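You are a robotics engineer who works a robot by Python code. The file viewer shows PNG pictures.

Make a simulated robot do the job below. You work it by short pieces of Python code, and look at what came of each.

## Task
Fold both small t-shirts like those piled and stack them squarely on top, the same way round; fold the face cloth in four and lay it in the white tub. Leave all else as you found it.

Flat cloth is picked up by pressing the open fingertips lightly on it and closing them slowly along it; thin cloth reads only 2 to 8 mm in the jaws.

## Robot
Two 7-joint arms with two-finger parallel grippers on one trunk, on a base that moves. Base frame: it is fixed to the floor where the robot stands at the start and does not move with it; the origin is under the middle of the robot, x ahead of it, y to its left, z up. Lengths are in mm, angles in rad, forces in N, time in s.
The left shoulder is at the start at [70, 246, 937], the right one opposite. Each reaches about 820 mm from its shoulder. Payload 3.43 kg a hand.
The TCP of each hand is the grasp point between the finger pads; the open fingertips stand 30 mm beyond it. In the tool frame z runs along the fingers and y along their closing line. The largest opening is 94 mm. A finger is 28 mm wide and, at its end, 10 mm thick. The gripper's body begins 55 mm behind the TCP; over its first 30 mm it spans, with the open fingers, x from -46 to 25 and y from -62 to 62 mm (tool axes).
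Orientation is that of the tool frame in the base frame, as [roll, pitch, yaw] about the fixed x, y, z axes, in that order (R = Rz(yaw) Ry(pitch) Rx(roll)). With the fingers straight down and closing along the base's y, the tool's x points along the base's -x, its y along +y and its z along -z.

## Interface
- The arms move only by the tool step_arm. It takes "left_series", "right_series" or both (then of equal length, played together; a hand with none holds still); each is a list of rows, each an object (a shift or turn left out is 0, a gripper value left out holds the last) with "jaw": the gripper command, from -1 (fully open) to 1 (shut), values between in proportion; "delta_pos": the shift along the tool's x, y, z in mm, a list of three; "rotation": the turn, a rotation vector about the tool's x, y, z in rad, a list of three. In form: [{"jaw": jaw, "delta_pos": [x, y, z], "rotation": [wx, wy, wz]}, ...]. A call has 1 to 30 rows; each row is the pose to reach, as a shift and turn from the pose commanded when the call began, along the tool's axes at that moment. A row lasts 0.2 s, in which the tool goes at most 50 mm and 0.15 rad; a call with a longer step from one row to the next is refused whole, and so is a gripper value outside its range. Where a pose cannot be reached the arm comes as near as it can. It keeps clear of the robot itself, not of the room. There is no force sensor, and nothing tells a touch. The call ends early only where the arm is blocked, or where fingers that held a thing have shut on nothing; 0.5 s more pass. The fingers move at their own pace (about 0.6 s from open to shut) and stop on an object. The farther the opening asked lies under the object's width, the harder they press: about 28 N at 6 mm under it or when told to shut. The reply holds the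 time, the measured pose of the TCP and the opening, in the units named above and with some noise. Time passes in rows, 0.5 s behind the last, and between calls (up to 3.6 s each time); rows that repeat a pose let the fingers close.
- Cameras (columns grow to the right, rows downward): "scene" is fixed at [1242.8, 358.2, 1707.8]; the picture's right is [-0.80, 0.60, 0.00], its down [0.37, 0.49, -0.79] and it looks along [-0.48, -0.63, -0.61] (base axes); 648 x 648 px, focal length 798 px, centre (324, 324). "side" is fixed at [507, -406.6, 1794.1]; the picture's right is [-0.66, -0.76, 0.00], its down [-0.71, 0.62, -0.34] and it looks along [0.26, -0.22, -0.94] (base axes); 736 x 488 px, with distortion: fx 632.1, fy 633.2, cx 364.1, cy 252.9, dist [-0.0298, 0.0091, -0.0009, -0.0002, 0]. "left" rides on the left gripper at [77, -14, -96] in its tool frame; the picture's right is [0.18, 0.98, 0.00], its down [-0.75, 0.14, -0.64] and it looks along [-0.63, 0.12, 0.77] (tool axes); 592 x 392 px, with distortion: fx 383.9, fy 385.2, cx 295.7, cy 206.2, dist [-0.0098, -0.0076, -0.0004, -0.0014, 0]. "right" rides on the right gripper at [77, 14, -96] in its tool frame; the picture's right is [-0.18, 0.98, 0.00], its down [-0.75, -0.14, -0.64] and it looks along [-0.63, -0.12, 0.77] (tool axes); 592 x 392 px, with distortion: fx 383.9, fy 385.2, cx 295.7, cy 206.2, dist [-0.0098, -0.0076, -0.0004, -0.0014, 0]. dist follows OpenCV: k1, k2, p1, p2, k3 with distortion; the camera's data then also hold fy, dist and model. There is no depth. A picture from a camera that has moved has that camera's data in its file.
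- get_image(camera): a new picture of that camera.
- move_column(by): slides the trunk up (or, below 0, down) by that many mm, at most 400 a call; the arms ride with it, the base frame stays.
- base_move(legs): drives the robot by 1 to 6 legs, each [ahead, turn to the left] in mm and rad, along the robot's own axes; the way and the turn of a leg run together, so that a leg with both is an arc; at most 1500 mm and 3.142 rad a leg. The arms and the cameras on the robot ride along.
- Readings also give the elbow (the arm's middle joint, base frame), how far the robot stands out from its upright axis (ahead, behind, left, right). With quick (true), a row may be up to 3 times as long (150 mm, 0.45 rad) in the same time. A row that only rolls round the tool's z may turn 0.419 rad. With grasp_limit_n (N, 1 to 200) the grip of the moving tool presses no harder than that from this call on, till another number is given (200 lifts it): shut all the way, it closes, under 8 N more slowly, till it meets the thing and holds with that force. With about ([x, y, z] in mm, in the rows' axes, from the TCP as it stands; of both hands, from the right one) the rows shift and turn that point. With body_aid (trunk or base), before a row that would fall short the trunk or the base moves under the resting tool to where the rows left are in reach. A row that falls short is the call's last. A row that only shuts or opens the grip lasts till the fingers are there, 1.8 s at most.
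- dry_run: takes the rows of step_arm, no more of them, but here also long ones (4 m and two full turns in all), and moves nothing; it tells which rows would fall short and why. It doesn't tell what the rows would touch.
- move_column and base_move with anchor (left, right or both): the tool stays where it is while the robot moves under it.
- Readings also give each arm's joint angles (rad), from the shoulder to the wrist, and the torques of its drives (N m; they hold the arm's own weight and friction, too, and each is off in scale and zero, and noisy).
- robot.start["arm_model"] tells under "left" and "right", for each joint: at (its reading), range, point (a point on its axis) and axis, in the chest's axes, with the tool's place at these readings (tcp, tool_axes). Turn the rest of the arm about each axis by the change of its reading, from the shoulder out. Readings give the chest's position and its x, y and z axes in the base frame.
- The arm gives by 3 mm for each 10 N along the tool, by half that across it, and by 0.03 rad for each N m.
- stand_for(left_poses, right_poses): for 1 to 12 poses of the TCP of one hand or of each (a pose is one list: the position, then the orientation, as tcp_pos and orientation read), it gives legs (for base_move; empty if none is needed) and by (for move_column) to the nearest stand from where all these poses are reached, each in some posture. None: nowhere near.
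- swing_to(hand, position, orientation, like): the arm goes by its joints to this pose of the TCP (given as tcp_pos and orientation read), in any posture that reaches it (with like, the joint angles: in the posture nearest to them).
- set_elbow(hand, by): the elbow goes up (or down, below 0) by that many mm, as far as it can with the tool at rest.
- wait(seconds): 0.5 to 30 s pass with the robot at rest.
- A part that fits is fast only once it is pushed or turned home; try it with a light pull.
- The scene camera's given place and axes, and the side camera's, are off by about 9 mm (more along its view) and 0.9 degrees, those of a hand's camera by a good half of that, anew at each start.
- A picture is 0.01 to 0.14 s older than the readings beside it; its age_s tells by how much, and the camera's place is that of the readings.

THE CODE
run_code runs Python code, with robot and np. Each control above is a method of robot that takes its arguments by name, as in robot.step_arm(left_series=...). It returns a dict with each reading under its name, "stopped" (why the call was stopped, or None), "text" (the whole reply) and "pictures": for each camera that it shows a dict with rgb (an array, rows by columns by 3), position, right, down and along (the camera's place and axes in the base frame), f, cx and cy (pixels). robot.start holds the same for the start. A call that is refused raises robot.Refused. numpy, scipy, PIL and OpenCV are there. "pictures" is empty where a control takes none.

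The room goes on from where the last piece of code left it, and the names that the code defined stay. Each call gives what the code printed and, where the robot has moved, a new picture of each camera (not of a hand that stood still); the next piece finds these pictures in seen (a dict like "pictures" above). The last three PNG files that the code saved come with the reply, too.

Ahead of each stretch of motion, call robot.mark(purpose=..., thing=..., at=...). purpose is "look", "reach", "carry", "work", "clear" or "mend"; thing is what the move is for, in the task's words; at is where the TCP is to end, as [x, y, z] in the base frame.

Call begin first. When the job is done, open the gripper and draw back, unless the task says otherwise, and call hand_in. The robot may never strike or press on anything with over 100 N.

Request:
begin()

```text
The code runs in /workdir/runs/start0.
clock: 0.0
left_tcp_pos: [525.7, -35.5, 1005.1]
left_orientation: [-3.142, 0.0, -3.142]
left_gripper_width: 94.0
left_joint angles: [2.424, -0.175, 0.836, 0.834, 0.276, -2.054, 1.414]
left_joint torques: [10.72, 7.75, 2.79, -10.07, 0.11, 0.08, 0.17]
left_elbow: [270.0, 174.0, 1135.0]
right_tcp_pos: [375.6, -451.0, 1001.9]
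right_orientation: [3.142, -0.002, -3.142]
right_gripper_width: 94.0
right_joint angles: [2.96, -0.195, -0.798, 1.745, 0.785, -1.696, -0.307]
right_joint torques: [8.2, -4.38, -2.11, -7.08, 0.05, 0.04, -0.05]
right_elbow: [142.0, -211.0, 1216.0]
trunk travel left (down, up): [-517.0, 323.0]
robot x, y, heading: [-1.5, -3.1, -0.002]
stands out: [580.0, 270.0, 310.0, 510.0]
chest position: [0.1, -0.1, 936.5]
chest axes: [[1.0, 0.0, -0.0002], [0.0, 1.0, 0.0001], [0.0002, -0.0001, 1.0]]
at 0 s; pictures: scene, right, left, side
```

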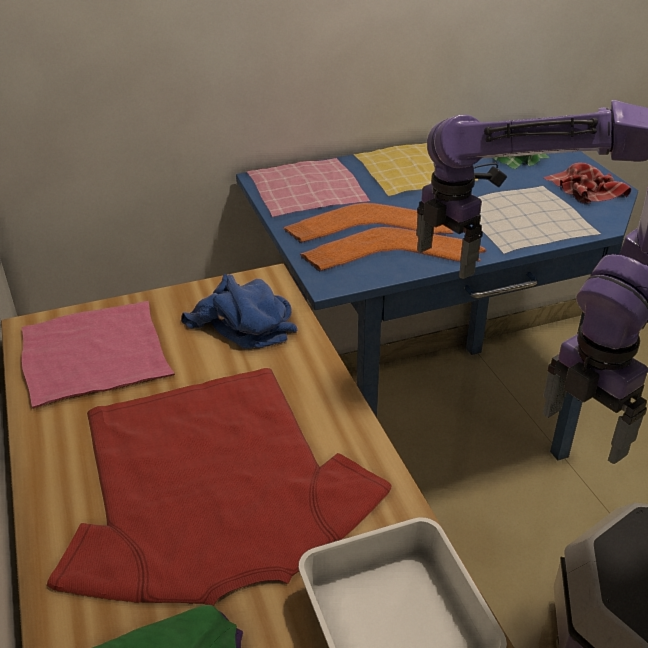

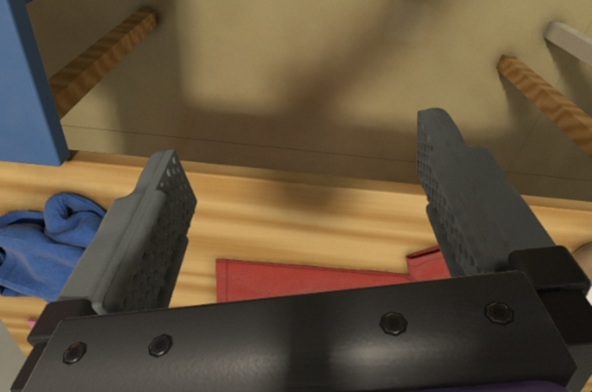

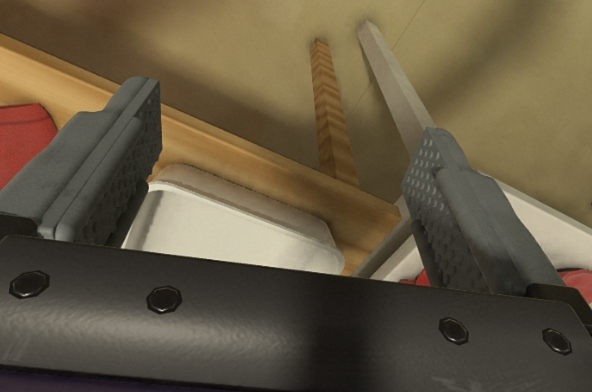

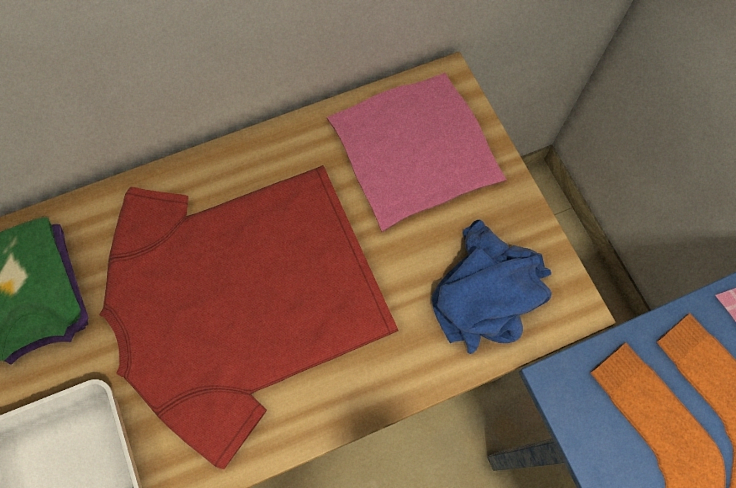

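```python
import numpy as np, cv2, json
from PIL import Image
S=robot.start
print(S.keys())
for k,p in S['pictures'].items():
    print(k,{a:(b if a!='rgb' else b.shape) for a,b in p.items()})
print(S['arm_model'])
def up(img,name,box=None,s=2):
    im=Image.fromarray(img)
    if box: im=im.crop(box)
    im=im.resize((int(im.width*s),int(im.height*s)),Image.LANCZOS); im.save(name)
up(S['pictures']['side']['rgb'],'a.png',s=2)
up(S['pictures']['scene']['rgb'],'b.png',s=2)
```

```text
dict_keys(['stopped', 'text', 'clock', 'left_tcp_pos', 'left_orientation', 'left_gripper_width', 'left_joint angles', 'left_joint torques', 'left_elbow', 'right_tcp_pos', 'right_orientation', 'right_gripper_width', 'right_joint angles', 'right_joint torques', 'right_elbow', 'trunk travel left (down, up)', 'robot x, y, heading', 'stands out', 'chest position', 'chest axes', 'pictures', 'arm_model'])
scene {'position': array([1242.8,  358.2, 1707.8]), 'right': array([-0.7982,  0.6024,  0.    ]), 'down': array([ 0.3669,  0.4861, -0.7931]), 'along': array([-0.4778, -0.6331, -0.609 ]), 'f': 798.4, 'cx': 324.0, 'cy': 324.0, 'age_s': 0.12, 'rgb': (648, 648, 3)}
right {'position': array([ 299.1, -436.7, 1098.6]), 'right': array([ 1.831e-01,  9.831e-01, -5.000e-04]), 'down': array([ 0.7546, -0.1402,  0.641 ]), 'along': array([ 0.6301, -0.1177, -0.7675]), 'f': 383.9, 'cx': 295.7, 'cy': 206.2, 'fy': 385.2, 'dist': array([-0.0098, -0.0076, -0.0004, -0.0014,  0.    ]), 'model': 'radial', 'age_s': 0.027, 'rgb': (392, 592, 3)}
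left {'position': array([ 449. ,  -49.7, 1101.9]), 'right': array([-1.844e-01,  9.829e-01, -2.000e-04]), 'down': array([0.7535, 0.1415, 0.6421]), 'along': array([ 0.6311,  0.1183, -0.7666]), 'f': 383.9, 'cx': 295.7, 'cy': 206.2, 'fy': 385.2, 'dist': array([-0.0098, -0.0076, -0.0004, -0.0014,  0.    ]), 'model': 'radial', 'age_s': 0.03, 'rgb': (392, 592, 3)}
side {'position': array([ 507. , -406.6, 1794.1]), 'right': array([-0.6556, -0.7551,  0.    ]), 'down': array([-0.7099,  0.6164, -0.3408]), 'along': array([ 0.2573, -0.2234, -0.9401]), 'f': 632.1, 'cx': 364.1, 'cy': 252.9, 'fy': 633.2, 'dist': array([-0.0298,  0.0091, -0.0009, -0.0002,  0.    ]), 'model': 'radial', 'age_s': 0.063, 'rgb': (488, 736, 3)}
{'left': {'at': [2.42339, -0.17523, 0.83619, 0.83514, 0.27646, -2.0539, 1.41407], 'range': [[-1.15192, 2.96706], [-0.40143, 2.56563], [-2.56563, 2.56563], [0.03491, 2.51327], [-2.86234, 2.86234], [-2.86234, 2.86234], [-3.00197, 3.00197]], 'point': [[69.9, 177.2, 0.1], [69.9, 246.4, 0.0], [126.1, 231.3, 64.5], [269.9, 174.3, 198.8], [355.6, 114.5, 236.4], [525.3, -35.3, 258.8], [525.3, -35.3, 203.8]], 'axis': [[0.0, -1.0, 0.0001], [-0.7531, 0.0001, 0.6579], [-0.6478, 0.1742, -0.7416], [0.6357, 0.66, -0.4003], [-0.746, 0.6586, -0.0987], [-0.8558, -0.135, 0.4994], [-0.0008, -0.0001, 1.0]], 'slides': [False, False, False, False, False, False, False], 'tcp': [525.4, -35.3, 68.8], 'tool_axes': [[-1.0, 0.0003, -0.0008], [0.0003, 1.0, 0.0001], [0.0008, 0.0001, -1.0]]}, 'right': {'at': [2.96043, -0.19618, -0.79674, 1.7455, 0.78487, -1.69681, -0.30788], 'range': [[-1.15192, 2.96706], [-0.40143, 2.56563], [-2.56563, 2.56563], [0.03491, 2.51327], [-2.86234, 2.86234], [-2.86234, 2.86234], [-3.00197, 3.00197]], 'point': [[69.9, -177.0, 0.1], [69.9, -246.2, 0.1], [85.2, -229.2, 83.9],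 [142.1, -210.5, 279.8], [222.8, -285.9, 291.3], [375.5, -450.7, 255.7], [375.4, -450.8, 200.7]], 'axis': [[0.0, -1.0, 0.0001], [0.9836, 0.0, -0.1801], [0.1766, 0.1951, 0.9647], [0.6789, 0.6856, -0.263], [0.6712, -0.7246, -0.1565], [-0.2624, -0.8254, -0.4999], [-0.0008, -0.0001, -1.0]], 'slides': [False, False, False, False, False, False, False], 'tcp': [375.3, -450.8, 65.7], 'tool_axes': [[-1.0, -0.0004, 0.0008], [-0.0004, 1.0, -0.0001], [-0.0008, -0.0001, -1.0]]}}
at 0 s; pictures: a.png, b.png
```

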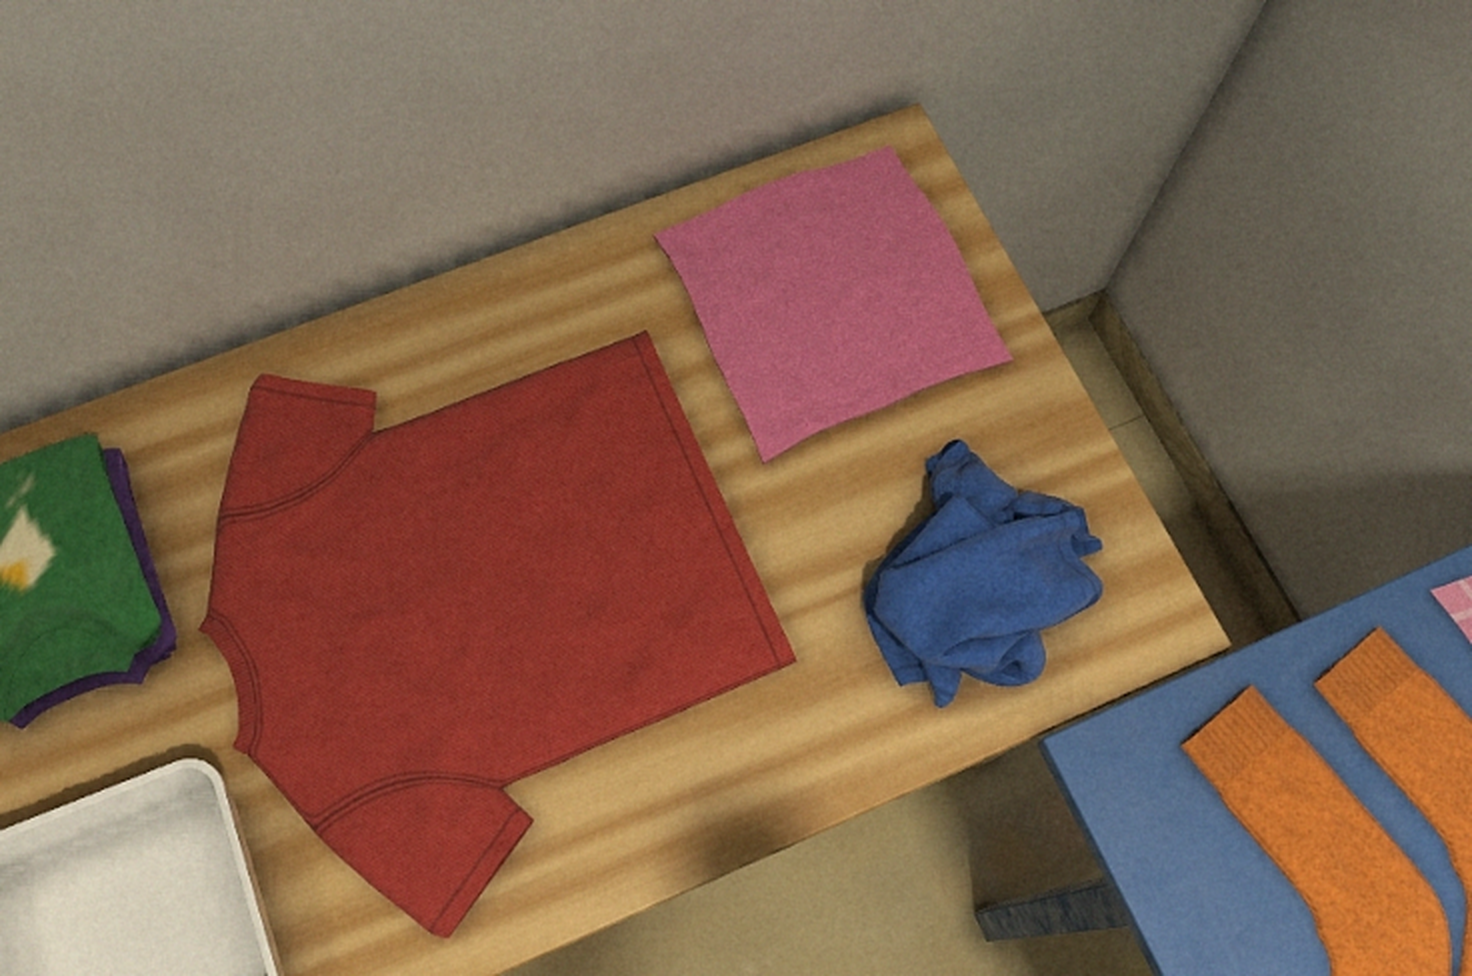

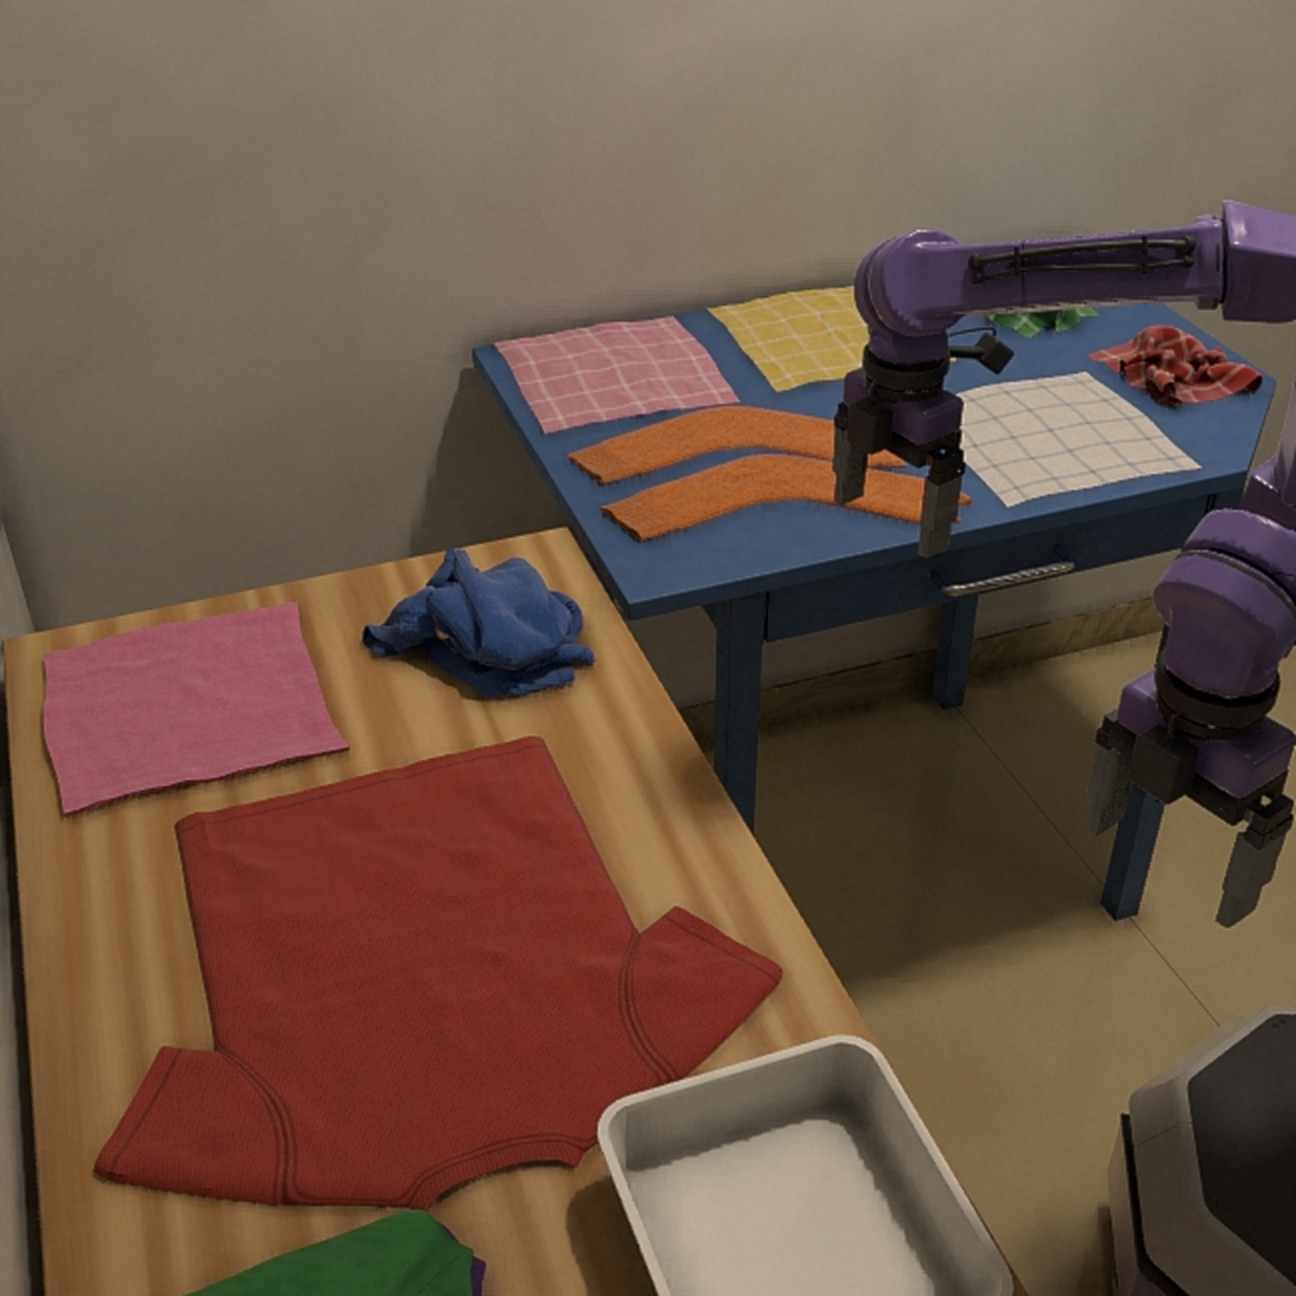

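```python
def camK(p):
    K=np.array([[p['f'],0,p['cx']],[0,p.get('fy',p['f']),p['cy']],[0,0,1.]])
    d=np.array(p.get('dist',np.zeros(5)),float)
    R=np.array([p['right'],p['down'],p['along']],float)
    return K,d,R,np.array(p['position'],float)
def ray(p,uv):
    K,d,R,C=camK(p)
    n=cv2.undistortPoints(np.array([[uv]],float),K,d)[0,0]
    v=R.T@np.array([n[0],n[1],1.]); return C,v/np.linalg.norm(v)
def onz(p,uv,z):
    C,v=ray(p,uv); return C+v*(z-C[2])/v[2]
def proj(p,X):
    K,d,R,C=camK(p)
    X=np.atleast_2d(np.array(X,float)); Y=(X-C)@R.T
    x=Y[:,0]/Y[:,2]; y=Y[:,1]/Y[:,2]; r2=x*x+y*y
    rad=1+d[0]*r2+d[1]*r2*r2+d[4]*r2**3
    xd=x*rad+2*d[2]*x*y+d[3]*(r2+2*x*x); yd=y*rad+d[2]*(r2+2*y*y)+2*d[3]*x*y
    uv=np.stack([K[0,0]*xd+K[0,2],K[1,1]*yd+K[1,2]],1)
    uv[(Y[:,2]<=1)|(r2>2.0)]=-1e4
    return uv
def tri(obs):
    A=np.zeros((3,3));b=np.zeros(3);rs=[ray(p,uv) for p,uv in obs]
    for C,v in rs:
        M=np.eye(3)-np.outer(v,v);A+=M;b+=M@C
    X=np.linalg.solve(A,b)
    return X,[round(float(np.linalg.norm(np.cross(X-C,v))),1) for C,v in rs]
P0=S['pictures']
pairs={'hem_far':((647,331),(177,820)),'hem_near':((796,660),(541,738)),'slv_far_top':((258,375),(94,1169)),'slv_far_bot':((377,393),(163,1048)),
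'slv_near_top':((446,938),(783,972)),'slv_near_bot':((532,822),(676,906)),'pink1':((654,237),(63,813)),'pink2':((764,463),(349,748)),'pink3':((1013,359),(297,603)),'pink4':((892,146),(44,657)),
'tabl_near':((1230,646),(567,528)),'tabl_far':((918,103),(4,638)),'blue_tab':((1041,740),(630,606)),'armpit_far':((374,433),(217,1050)),'armpit_near':((503,786),(638,935)),'neck_near':((235,747),(578,1165))}
np.set_printoptions(precision=1,suppress=True)
for k,(a,b) in pairs.items():
    a=(np.array(a)+.5)/2-.5;b=(np.array(b)+.5)/2-.5
    X,e=tri([(P0['side'],a),(P0['scene'],b)]);print(k,X,e)
```

```text
hem_far [ 966.5 -705.1  744.7] [9.6, 9.6]
hem_near [ 648.6 -604.9  739.8] [6.2, 6.2]
slv_far_top [1160.4 -405.8  751.9] [11.0, 11.0]
slv_far_bot [1078.1 -478.5  746.6] [10.0, 10.0]
slv_near_top [ 662.  -247.1  751.4] [5.7, 5.7]
slv_near_bot [ 686.9 -352.5  752.7] [6.8, 6.8]
pink1 [1041.3 -775.8  742.3] [8.6, 8.6]
pink2 [ 798.9 -701.5  741.1] [8.5, 8.5]
pink3 [ 727.  -947.5  733.4] [8.6, 8.6]
pink4 [  970.7 -1024.1   730.8] [10.5, 10.5]
tabl_near [ 412.9 -901.5  724.2] [5.1, 5.1]
tabl_far [  991.4 -1080.1   730.3] [10.3, 10.3]
blue_tab [ 465.2 -711.8  748.5] [5.1, 5.1]
armpit_far [1047.1 -452.9  746.6] [10.6, 10.6]
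armpit_near [ 726.3 -351.8  745.2] [7.1, 7.1]
neck_near [ 892.  -202.7  753.9] [9.3, 9.3]
at 0 s; pictures: none, as the robot has not moved
```

```python
def topdown(p,z,x0,x1,y0,y1,s=1.0,T=None,grid=100):
    # image: up = +x, left = +y ; T optional 3x3 (table->base) homogeneous 2D
    H=int((x1-x0)*s);W=int((y1-y0)*s)
    r,c=np.mgrid[0:H,0:W]
    X=x1-r/s;Y=y1-c/s
    pts=np.stack([X.ravel(),Y.ravel(),np.ones(H*W)],1)
    if T is not None: pts=pts@T.T
    pts[:,2]=z
    uv=proj(p,pts).astype(np.float32)
    im=cv2.remap(p['rgb'],uv[:,0].reshape(H,W),uv[:,1].reshape(H,W),cv2.INTER_CUBIC)
    im=np.ascontiguousarray(im)
    if grid:
        ov=im.copy()
        for x in range(int(np.ceil(x0/grid))*grid,int(x1)+1,grid):
            rr=int(round((x1-x)*s));cv2.line(ov,(0,rr),(W,rr),(255,255,255),1)
        for y in range(int(np.ceil(y0/grid))*grid,int(y1)+1,grid):
            cc=int(round((y1-y)*s));cv2.line(ov,(cc,0),(cc,H),(255,255,255),1)
        im=cv2.addWeighted(ov,.3,im,.7,0)
        for x in range(int(np.ceil(x0/grid))*grid,int(x1)+1,grid):
            rr=int(round((x1-x)*s));cv2.putText(im,str(x),(2,rr-2),0,.45,(0,255,255),1)
        for y in range(int(np.ceil(y0/grid))*grid,int(y1)+1,grid):
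            cc=int(round((y1-y)*s));cv2.putText(im,str(y),(cc+2,12),0,.45,(0,255,255),1)
    return im
Image.fromarray(topdown(P0['side'],742,200,1400,-1200,400,.8)).save('a.png')
Image.fromarray(topdown(P0['scene'],742,-300,1400,-1400,400,.7)).save('b.png')
a=topdown(P0['left'],742,200,1400,-1200,800,.5);b=topdown(P0['right'],742,200,1400,-1200,800,.5)
Image.fromarray(np.vstack([a,b])).save('c.png')
```

```text
at 0 s; pictures: a.png, b.png, c.png
```

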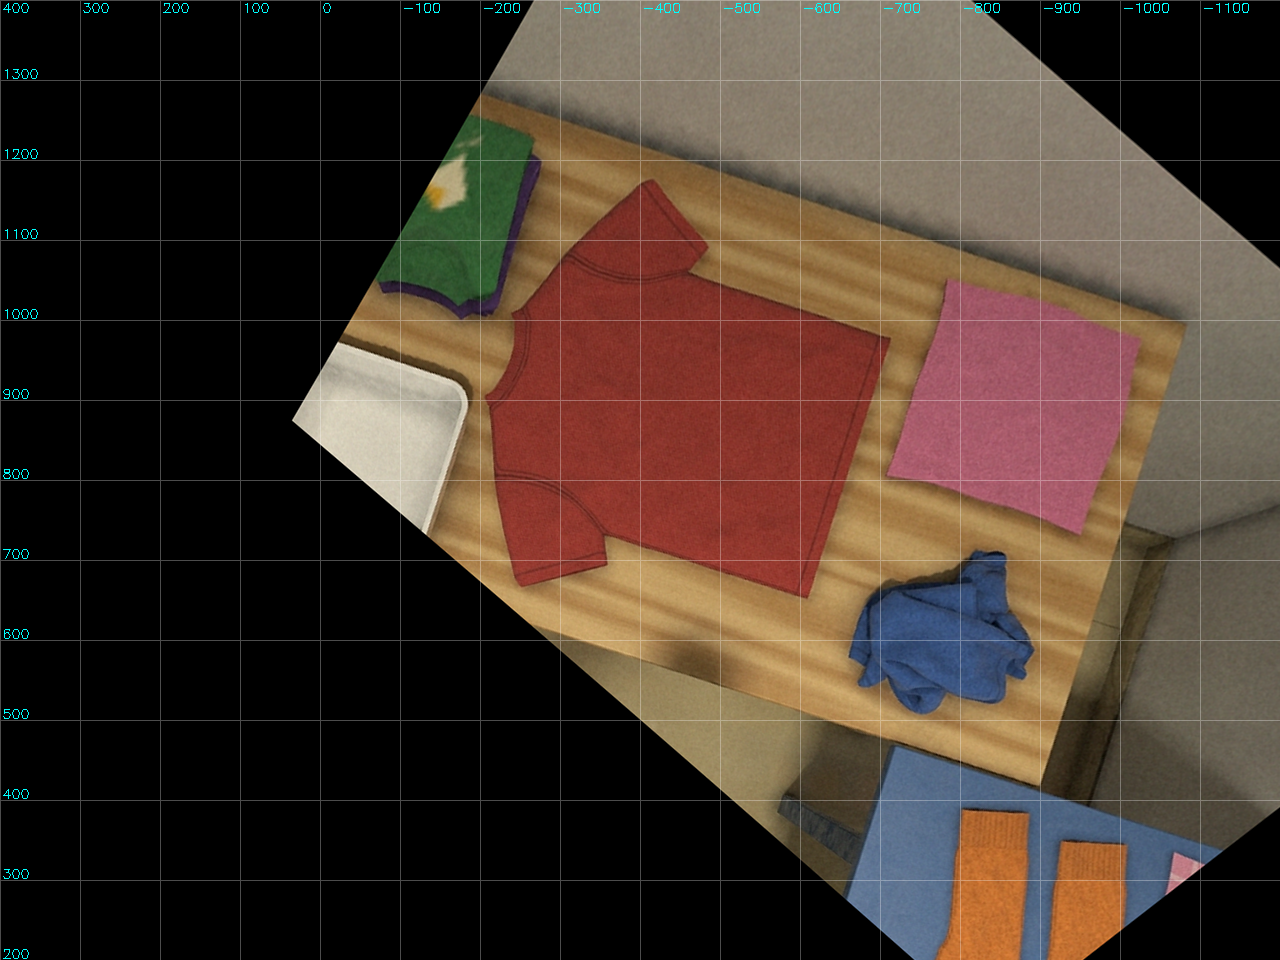

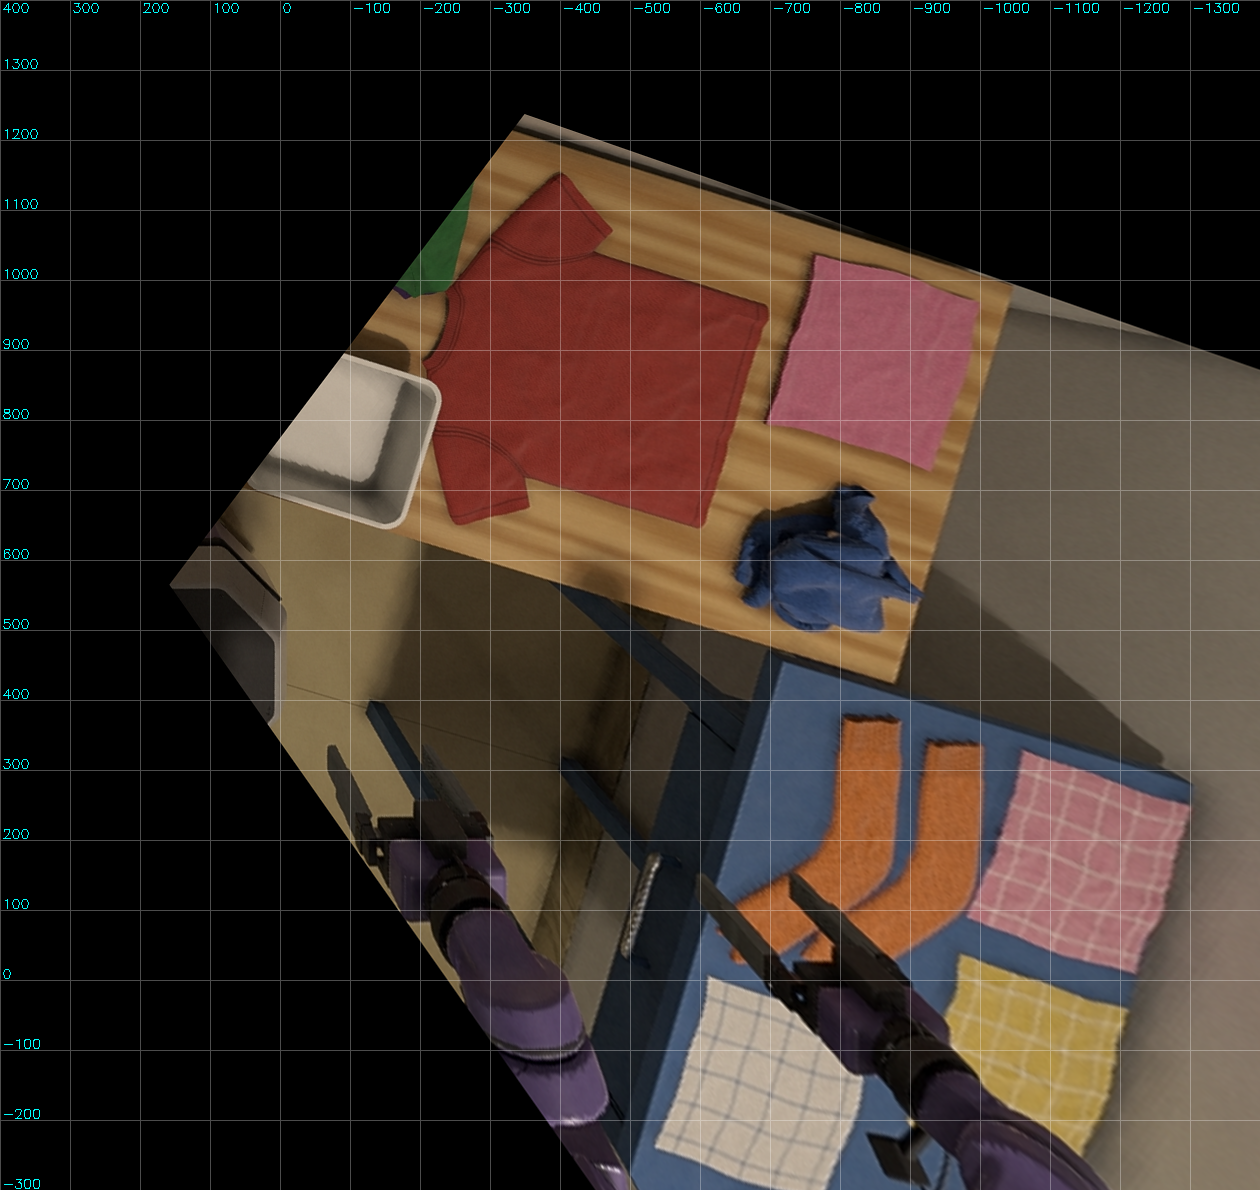

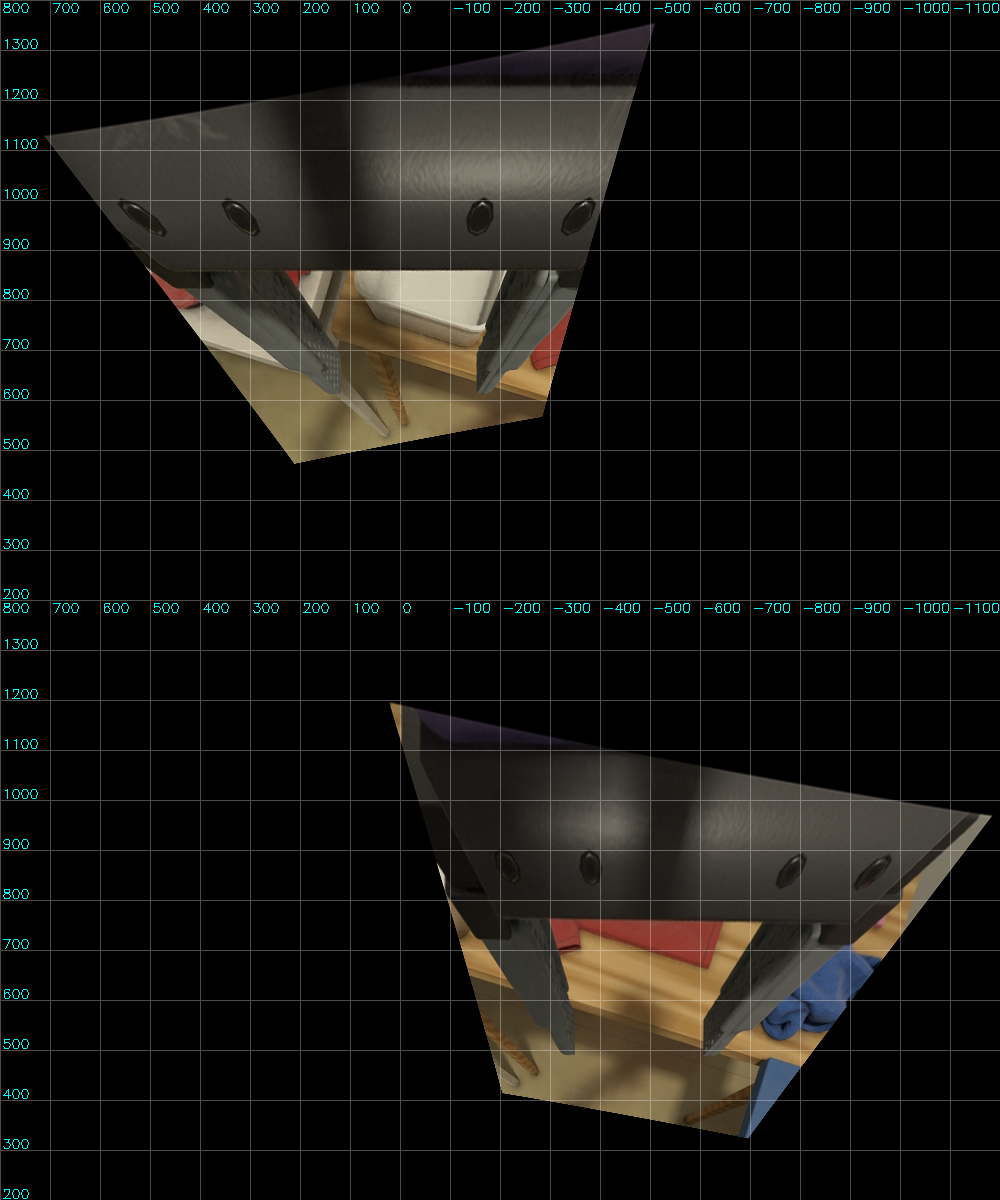

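```python
from scipy.spatial.transform import Rotation as Rot
TH=np.radians(-17.2); O=np.array([415.,-900.])
def Rz(a): return Rot.from_rotvec([0,0,a]).as_matrix()
def t2b(p):
    p=np.array(p,float); q=p.copy(); q[...,:2]=p[...,:2]@Rz(TH)[:2,:2].T+O; return q
def b2t(p):
    p=np.array(p,float); q=p.copy(); q[...,:2]=(p[...,:2]-O)@Rz(TH)[:2,:2]; return q
RD=np.diag([-1.,1,-1])
def ori(yaw=0,tilt=0,side=0):
    # yaw (deg, table frame), tilt: fingers lean toward hand's forward; side: lean toward hand's left
    return Rz(TH+np.radians(yaw))@Rot.from_rotvec([0,-np.radians(tilt),0]).as_matrix()@Rot.from_rotvec([np.radians(side),0,0]).as_matrix()@RD
def rpy(R): return list(Rot.from_matrix(R).as_euler('xyz'))
def pose(p,R): return [float(x) for x in t2b(p)]+[float(x) for x in rpy(R)]
def stand(l,r):
    kw={}
    if l: kw['left_poses']=l
    if r: kw['right_poses']=r
    try:
        a=robot.stand_for(**kw)
    except Exception as e:
        print('ERR',e);return
    print(a['text'])
    if a.get('legs') is not None:
        x,y,h=S['robot x, y, heading']
        for d,t in a['legs']:
            if abs(t)<1e-6: x+=d*np.cos(h);y+=d*np.sin(h)
            else: x+=d/t*(np.sin(h+t)-np.sin(h));y+=d/t*(np.cos(h)-np.cos(h+t));h+=t
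        print('  -> table',b2t([x,y]),np.degrees(h-TH))
    return a
for u in (300,400,480,570):
    print(u);stand([pose([u,680,772],ori())],[pose([min(u,480),360,772],ori())])
print('pile');stand([pose([580,1030,820],ori(0,30))],[pose([580,850,820],ori(0,30))])
for z in (200,300,400):
    print(z,[onz(P0['scene'],uv,z) for uv in [(564,560),(640,507),(556,600),(597,540)]])
print('legs',[b2t(onz(P0['right'],uv,0)) for uv in [(150,15),(505,62),(553,30)]],[b2t(onz(P0['left'],uv,0)) for uv in [(318,42),(366,22)]])
print('blue legs',[b2t(onz(P0['scene'],uv,0)) for uv in [(560,458),(475,352)]])
up(P0['left']['rgb'],'a.png',s=2);up(P0['right']['rgb'],'b.png',s=2);up(P0['side']['rgb'],'c.png',(0,190,160,400),s=5)
```

```text
300
legs: [[0.0, -0.785], [530.3, 0.0], [0.0, 0.785]]
by: 0.0
  -> table [-194.4  485.6] 17.085408440973833
400
legs: [[0.0, -0.62], [645.2, 0.0], [0.0, 0.62]]
by: 100.0
  -> table [-51.  529.6] 17.085408440973833
480
legs: [[0.0, -0.62], [645.2, 0.0], [0.0, 0.358]]
by: 100.0
  -> table [-51.  529.6] 2.073914208546265
570
legs: [[0.0, -0.464], [670.8, 0.0], [0.0, -0.059]]
by: 100.0
  -> table [ -1.5 622.9] -12.880284244368221
pile
legs: [[0.0, -0.36], [640.8, 0.0], [0.0, 0.36]]
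by: 100.0
  -> table [-23.5 694. ] 17.085408440973833
200 [array([ 153.6, -193. ,  200. ]), array([-110.2, -181.9,  200. ]), array([ 247.6, -136.9,  200. ]), array([  50.1, -183. ,  200. ])]
300 [array([ 225.8, -156.4,  300. ]), array([ -20.5, -146.1,  300. ]), array([ 313.6, -104.1,  300. ]), array([ 129.2, -147.1,  300. ])]
400 [array([ 298.1, -119.9,  400. ]), array([  69.2, -110.3,  400. ]), array([379.6, -71.3, 400. ]), array([ 208.3, -111.2,  400. ])]
legs [array([56.8, 56.1,  0. ]), array([  63.4, 1046.4,    0. ]), array([ -35.6, 1138.2,    0. ])] [array([  46.9, 1032.4,    0. ]), array([ -58.2, 1120.4,    0. ])]
blue legs [array([-760.8,  181.9,    0. ]), array([-760.9, -328.1,    0. ])]
at 0 s; pictures: scene, side, a.png, b.png, c.png
```

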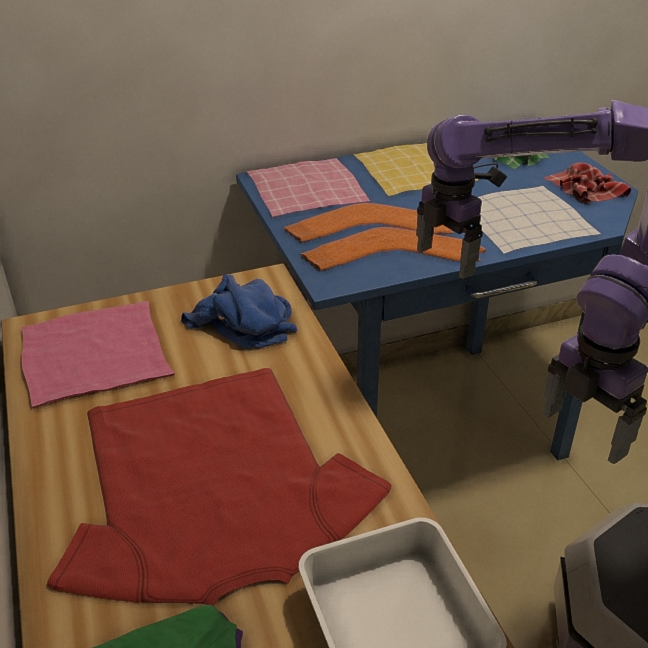

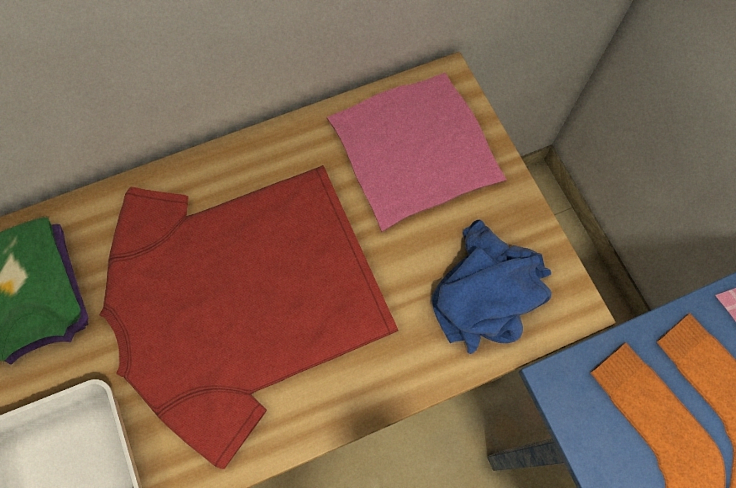

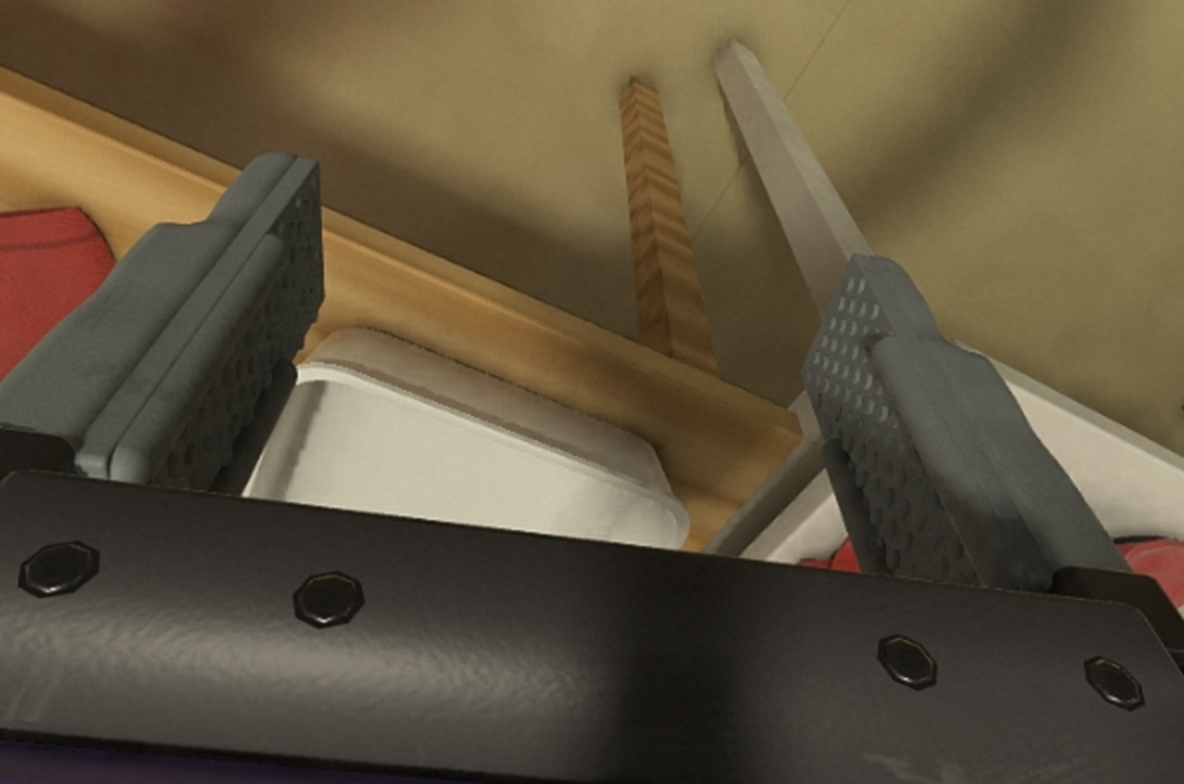

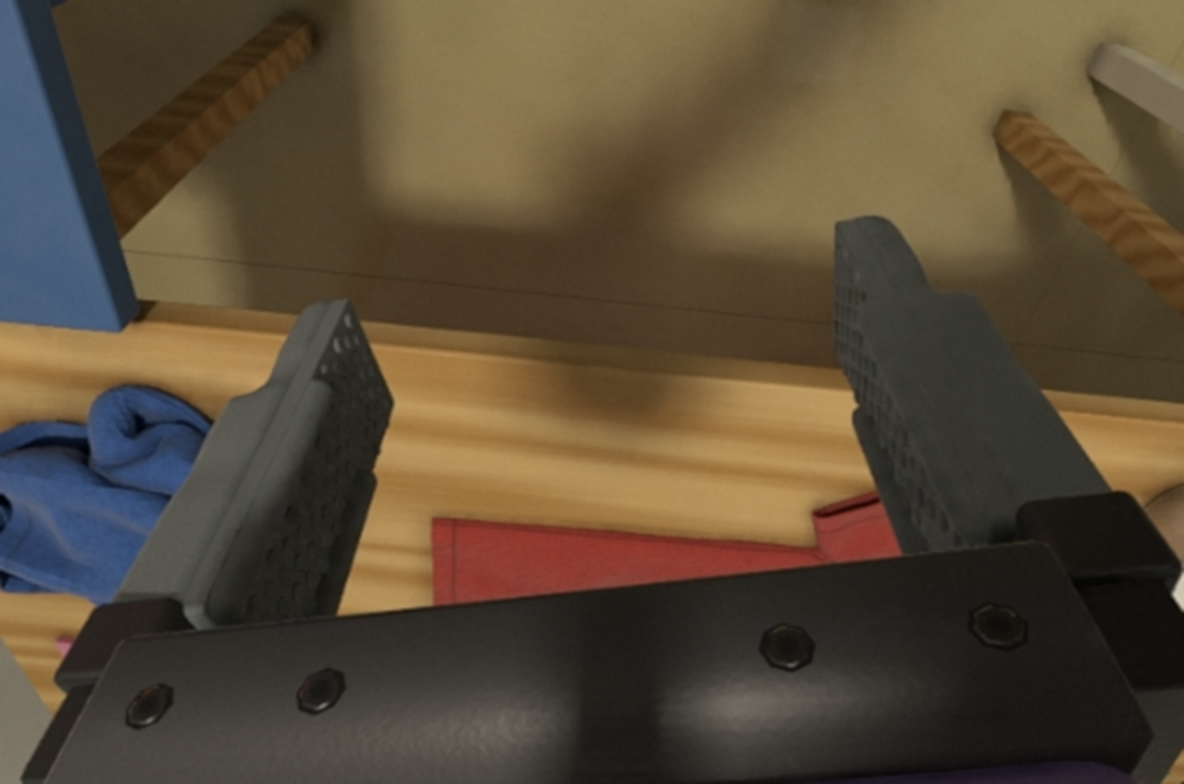

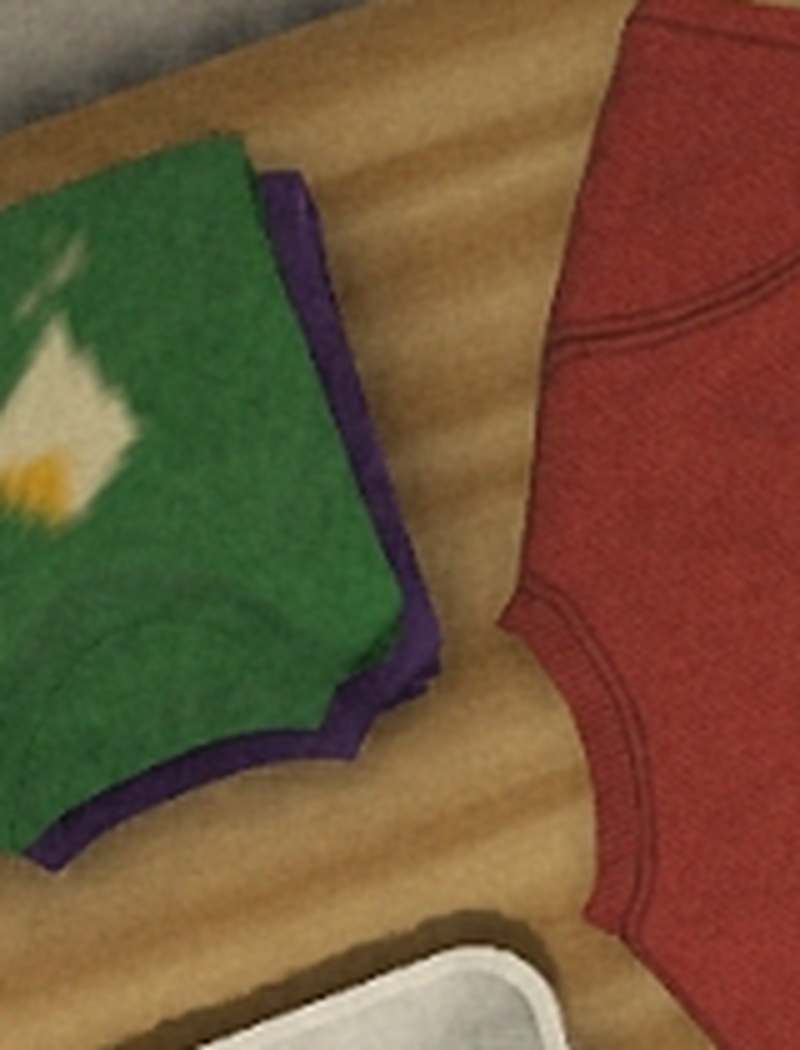

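```python
from scipy.optimize import least_squares
AM=S['arm_model']
def fk(h,q,allpts=False):
    m=AM[h];R=np.eye(3);t=np.zeros(3);pts=[]
    for i in range(7):
        p=np.array(m['point'][i]);a=np.array(m['axis'][i]);a=a/np.linalg.norm(a)
        pts.append(R@p+t)
        Ri=Rot.from_rotvec(a*(q[i]-m['at'][i])).as_matrix()
        t=R@(p-Ri@p)+t;R=R@Ri
    P=R@np.array(m['tcp'])+t;RR=R@np.array(m['tool_axes']).T
    return (P,RR,pts) if allpts else (P,RR)
for h in('left','right'):
    P,R,pts=fk(h,S[h+'_joint angles'],True);print(P,[np.linalg.norm(pts[3]-pts[1]),np.linalg.norm(pts[5]-pts[3])])
    print([round(float(np.linalg.norm(fk(h,[2,0,0,e,0,0,0],True)[2][5]-pts[1]))) for e in (0.035,.2,.4,.8,1.2,1.6,2,2.5)])
def sp(uv,z,s=2,cam='side',P=None,off=(0,0)):
    P=P or P0
    return b2t(onz(P[cam],(np.array(uv)+.5)/s-.5+np.array(off),z))
print('pile green',[sp(uv,775,5,off=(0,190)) for uv in [(243,130),(403,605),(322,727),(22,850),(0,210)]])
print('pile purple',[sp(uv,755,5,off=(0,190)) for uv in [(300,173),(440,660),(355,757),(57,870)]])
for k,(a,b) in pairs.items(): print(k,sp(a,745),sp(b,745,cam='scene'))
print('tub',tri([(P0['side'],(103,381)),(P0['scene'],(303,556))]))
print('tub rim',[sp(uv,835,1) for uv in [(0,412),(90,379),(112,392),(140,487)]],[sp(uv,835,1,'scene') for uv in [(299,565),(312,548),(420,518),(440,527),(506,640),(330,647)]])
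```

```text
[525.7 -35.1  69.5] [np.float64(291.06674382796865), np.float64(335.79952486299453)]
[625, 627, 623, 598, 549, 478, 389, 257]
[ 375.3 -451.4   65.6] [np.float64(291.0660052110742), np.float64(335.7862567896446)]
[625, 627, 623, 598, 549, 478, 389, 257]
pile green [array([568.3, 831.7, 775. ]), array([377.2, 824.7, 775. ]), array([347.6, 860.4, 775. ]), array([347.3, 961.7, 775. ]), array([573.2, 918.1, 775. ])]
pile purple [array([555.9, 823.4, 755. ]), array([362. , 824.6, 755. ]), array([341.2, 859.9, 755. ]), array([343.9, 961.5, 755. ])]
hem_far [479.  345.1 745. ] [461.3 358.3 745. ]
hem_near [140.6 348.8 745. ] [132.4 361.1 745. ]
slv_far_top [582.  690.3 745. ] [557.2 695.1 745. ]
slv_far_bot [520.2 595.3 745. ] [500.4 604.9 745. ]
slv_near_top [ 48.6 695.4 745. ] [ 35.2 694.4 745. ]
slv_near_bot [105.2 601.1 745. ] [ 89.4 600.3 745. ]
pink1 [569.3 300.4 745. ] [553.9 315.5 745. ]
pink2 [314.9 299.9 745. ] [301.9 314.8 745. ]
pink3 [316.3  46.9 745. ] [307.   72.3 745. ]
pink4 [570.5  45.7 745. ] [556.9  78.4 745. ]
tabl_near [  1.7   5.  745. ] [  3.5  32.5 745. ]
tabl_far [605.9  -1.  745. ] [592.7  32.6 745. ]
blue_tab [ -3.  191.1 745. ] [-13.3 193.4 745. ]
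armpit_far [483.4 610.3 745. ] [462.7 620.5 745. ]
armpit_near [141.7 612.6 745. ] [129.2 619.5 745. ]
neck_near [260.8 805.9 745. ] [239.8 806.3 745. ]
tub (array([ 874.9, -190.5,  811.9]), [8.9, 8.9])
tub rim [array([248., 958., 835.]), array([241.6, 820.1, 835. ]), array([209.5, 794.8, 835. ]), array([ 63.3, 796. , 835. ])] [array([236.3, 846.1, 835. ]), array([211.9, 826.9, 835. ]), array([ 57.2, 830.5, 835. ]), array([ 38.3, 853.4, 835. ]), array([  38.7, 1028.7,  835. ]), array([237.9, 966.3, 835. ])]
at 0 s; pictures: none, as the robot has not moved
```

```python
ST=dict(S)
def upd(r):
    for k,v in r.items():
        if k not in('pictures','text'): ST[k]=v
    return r
def basepose():
    x,y,h=ST['robot x, y, heading'];p=b2t([x,y]);return np.array([p[0],p[1],h-TH])
def integ(p,legs):
    x,y,h=p
    for d,t in legs:
        if abs(t)<1e-6: x+=d*np.cos(h);y+=d*np.sin(h)
        else: x+=d/t*(np.sin(h+t)-np.sin(h));y+=d/t*(np.cos(h)-np.cos(h+t));h+=t
    return np.array([x,y,h])
def scurve(goal,d1):
    p=basepose()
    f=lambda z:(integ(p,[[d1,z[0]],[z[1],z[2]]])-goal)*[1,1,500]
    s=least_squares(f,[-.5,300,.3],x_scale=[1,500,1]);z=s.x
    return [[float(d1),float(z[0])],[float(z[1]),float(z[2])]]
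legs=scurve(np.array([-320,575,np.radians(-14)]),80);print(legs,integ(basepose(),legs))
robot.mark(purpose='reach',thing='red t-shirt',at=[float(x) for x in t2b([190,415,1005])])
r=upd(robot.base_move(legs=legs));print(r['text']);print(basepose())
```

```text
[[80.0, -1.0285339160605365], [306.72057870635507, 0.4859911894383056]] [-320.   575.    -0.2]
clock: 5.5
left_tcp_pos: [699.9, -573.1, 1004.8]
left_orientation: [3.142, 0.0, 2.571]
left_gripper_width: 94.0
left_joint angles: [2.424, -0.176, 0.834, 0.834, 0.278, -2.054, 1.412]
left_joint torques: [11.21, 7.83, 2.56, -10.13, 0.14, 0.05, 0.21]
left_elbow: [598.0, -259.0, 1135.0]
right_tcp_pos: [349.1, -841.3, 1002.0]
right_orientation: [-3.142, -0.002, 2.571]
right_gripper_width: 94.0
right_joint angles: [2.962, -0.195, -0.794, 1.745, 0.784, -1.696, -0.305]
right_joint torques: [8.09, -3.59, -2.31, -7.42, -0.03, 0.14, -0.08]
right_elbow: [282.0, -513.0, 1216.0]
trunk travel left (down, up): [-517.0, 323.0]
robot x, y, heading: [277.4, -257.3, -0.567]
stands out: [580.0, 270.0, 310.0, 510.0]
chest position: [276.6, -259.1, 936.5]
chest axes: [[0.8413, -0.5405, -0.0003], [0.5405, 0.8413, 0.0], [0.0003, -0.0002, 1.0]]
[-321.5  573.3   -0.3]
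at 6 s; pictures: scene, right, left, side
```

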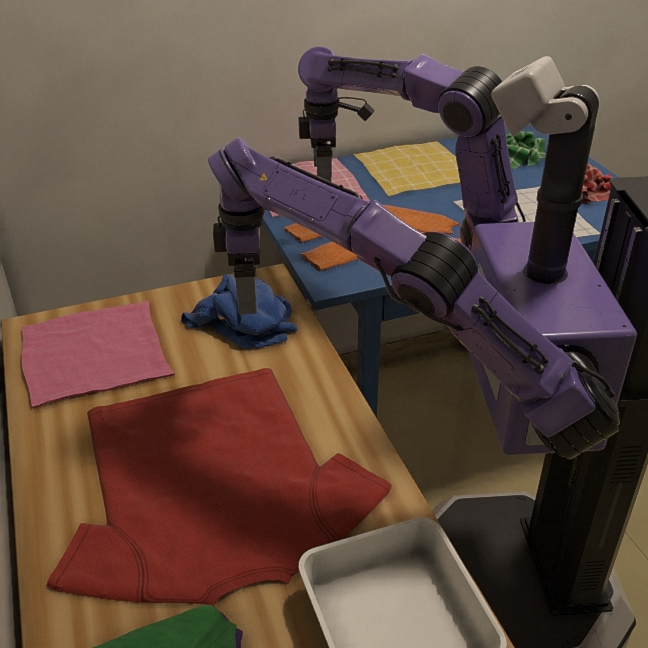

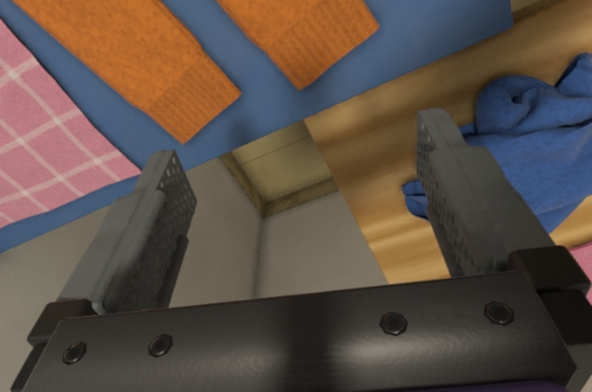

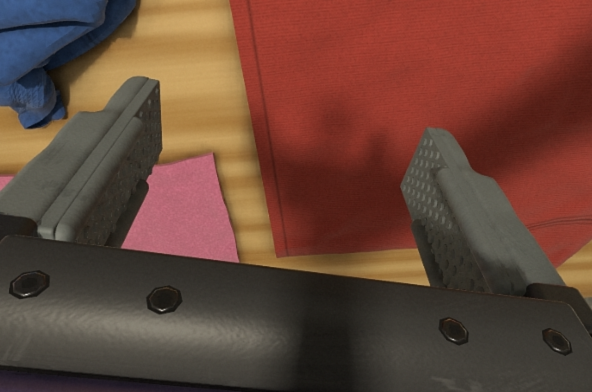

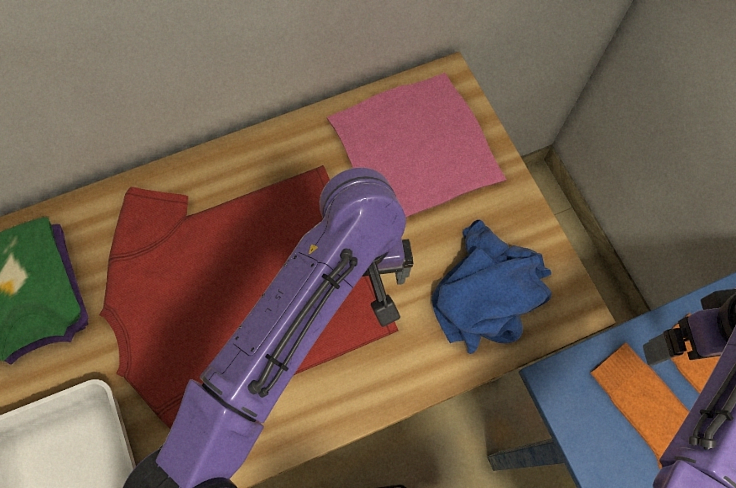

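```python
P1={k:v for k,v in seen.items()};ST1=dict(ST)
def c2b(p):
    return np.array(ST['chest position'])+np.array(p,float)@np.array(ST['chest axes'])
im=cv2.resize(P1['scene']['rgb'][150:648,400:648],None,fx=3,fy=3,interpolation=cv2.INTER_CUBIC)
im=np.clip((im/255.)**.6*255,0,255).astype(np.uint8)
Image.fromarray(im).save('a.png')
def onplane(p,uv,P,n):
    C,v=ray(p,uv);return C+v*((P-C)@n)/(v@n)
A=np.array(ST['chest axes']);Cc=np.array(ST['chest position'])
for y in (130,160,177):
    print(y,[(onplane(P1['scene'],uv,c2b([0,y,0]),A[1])-Cc)@A.T for uv in [(634,333),(505,452),(520,345)]])
for y in (60,90):
    print(y,[(onplane(P1['scene'],uv,c2b([0,y,0]),A[1])-Cc)@A.T for uv in [(555,610),(610,608),(620,400)]])
```

```text
130 [array([-60., 130.,  25.]), array([ 104. ,  130. , -220.7]), array([113.6, 130. ,  12.3])]
160 [array([-42.2, 160. ,  49.5]), array([ 116.3,  160. , -188.1]), array([125.6, 160. ,  37.2])]
177 [array([-32.2, 177. ,  63.4]), array([ 123.3,  177. , -169.6]), array([132.5, 177. ,  51.4])]
60 [array([-111.1,   60. , -818.2]), array([-238.3,   60. , -825.3]), array([-112.5,   60. , -181.6])]
90 [array([ -93.1,   90. , -769.6]), array([-216.4,   90. , -776.5]), array([ -94.4,   90. , -152.5])]
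at 6 s; pictures: a.png
```

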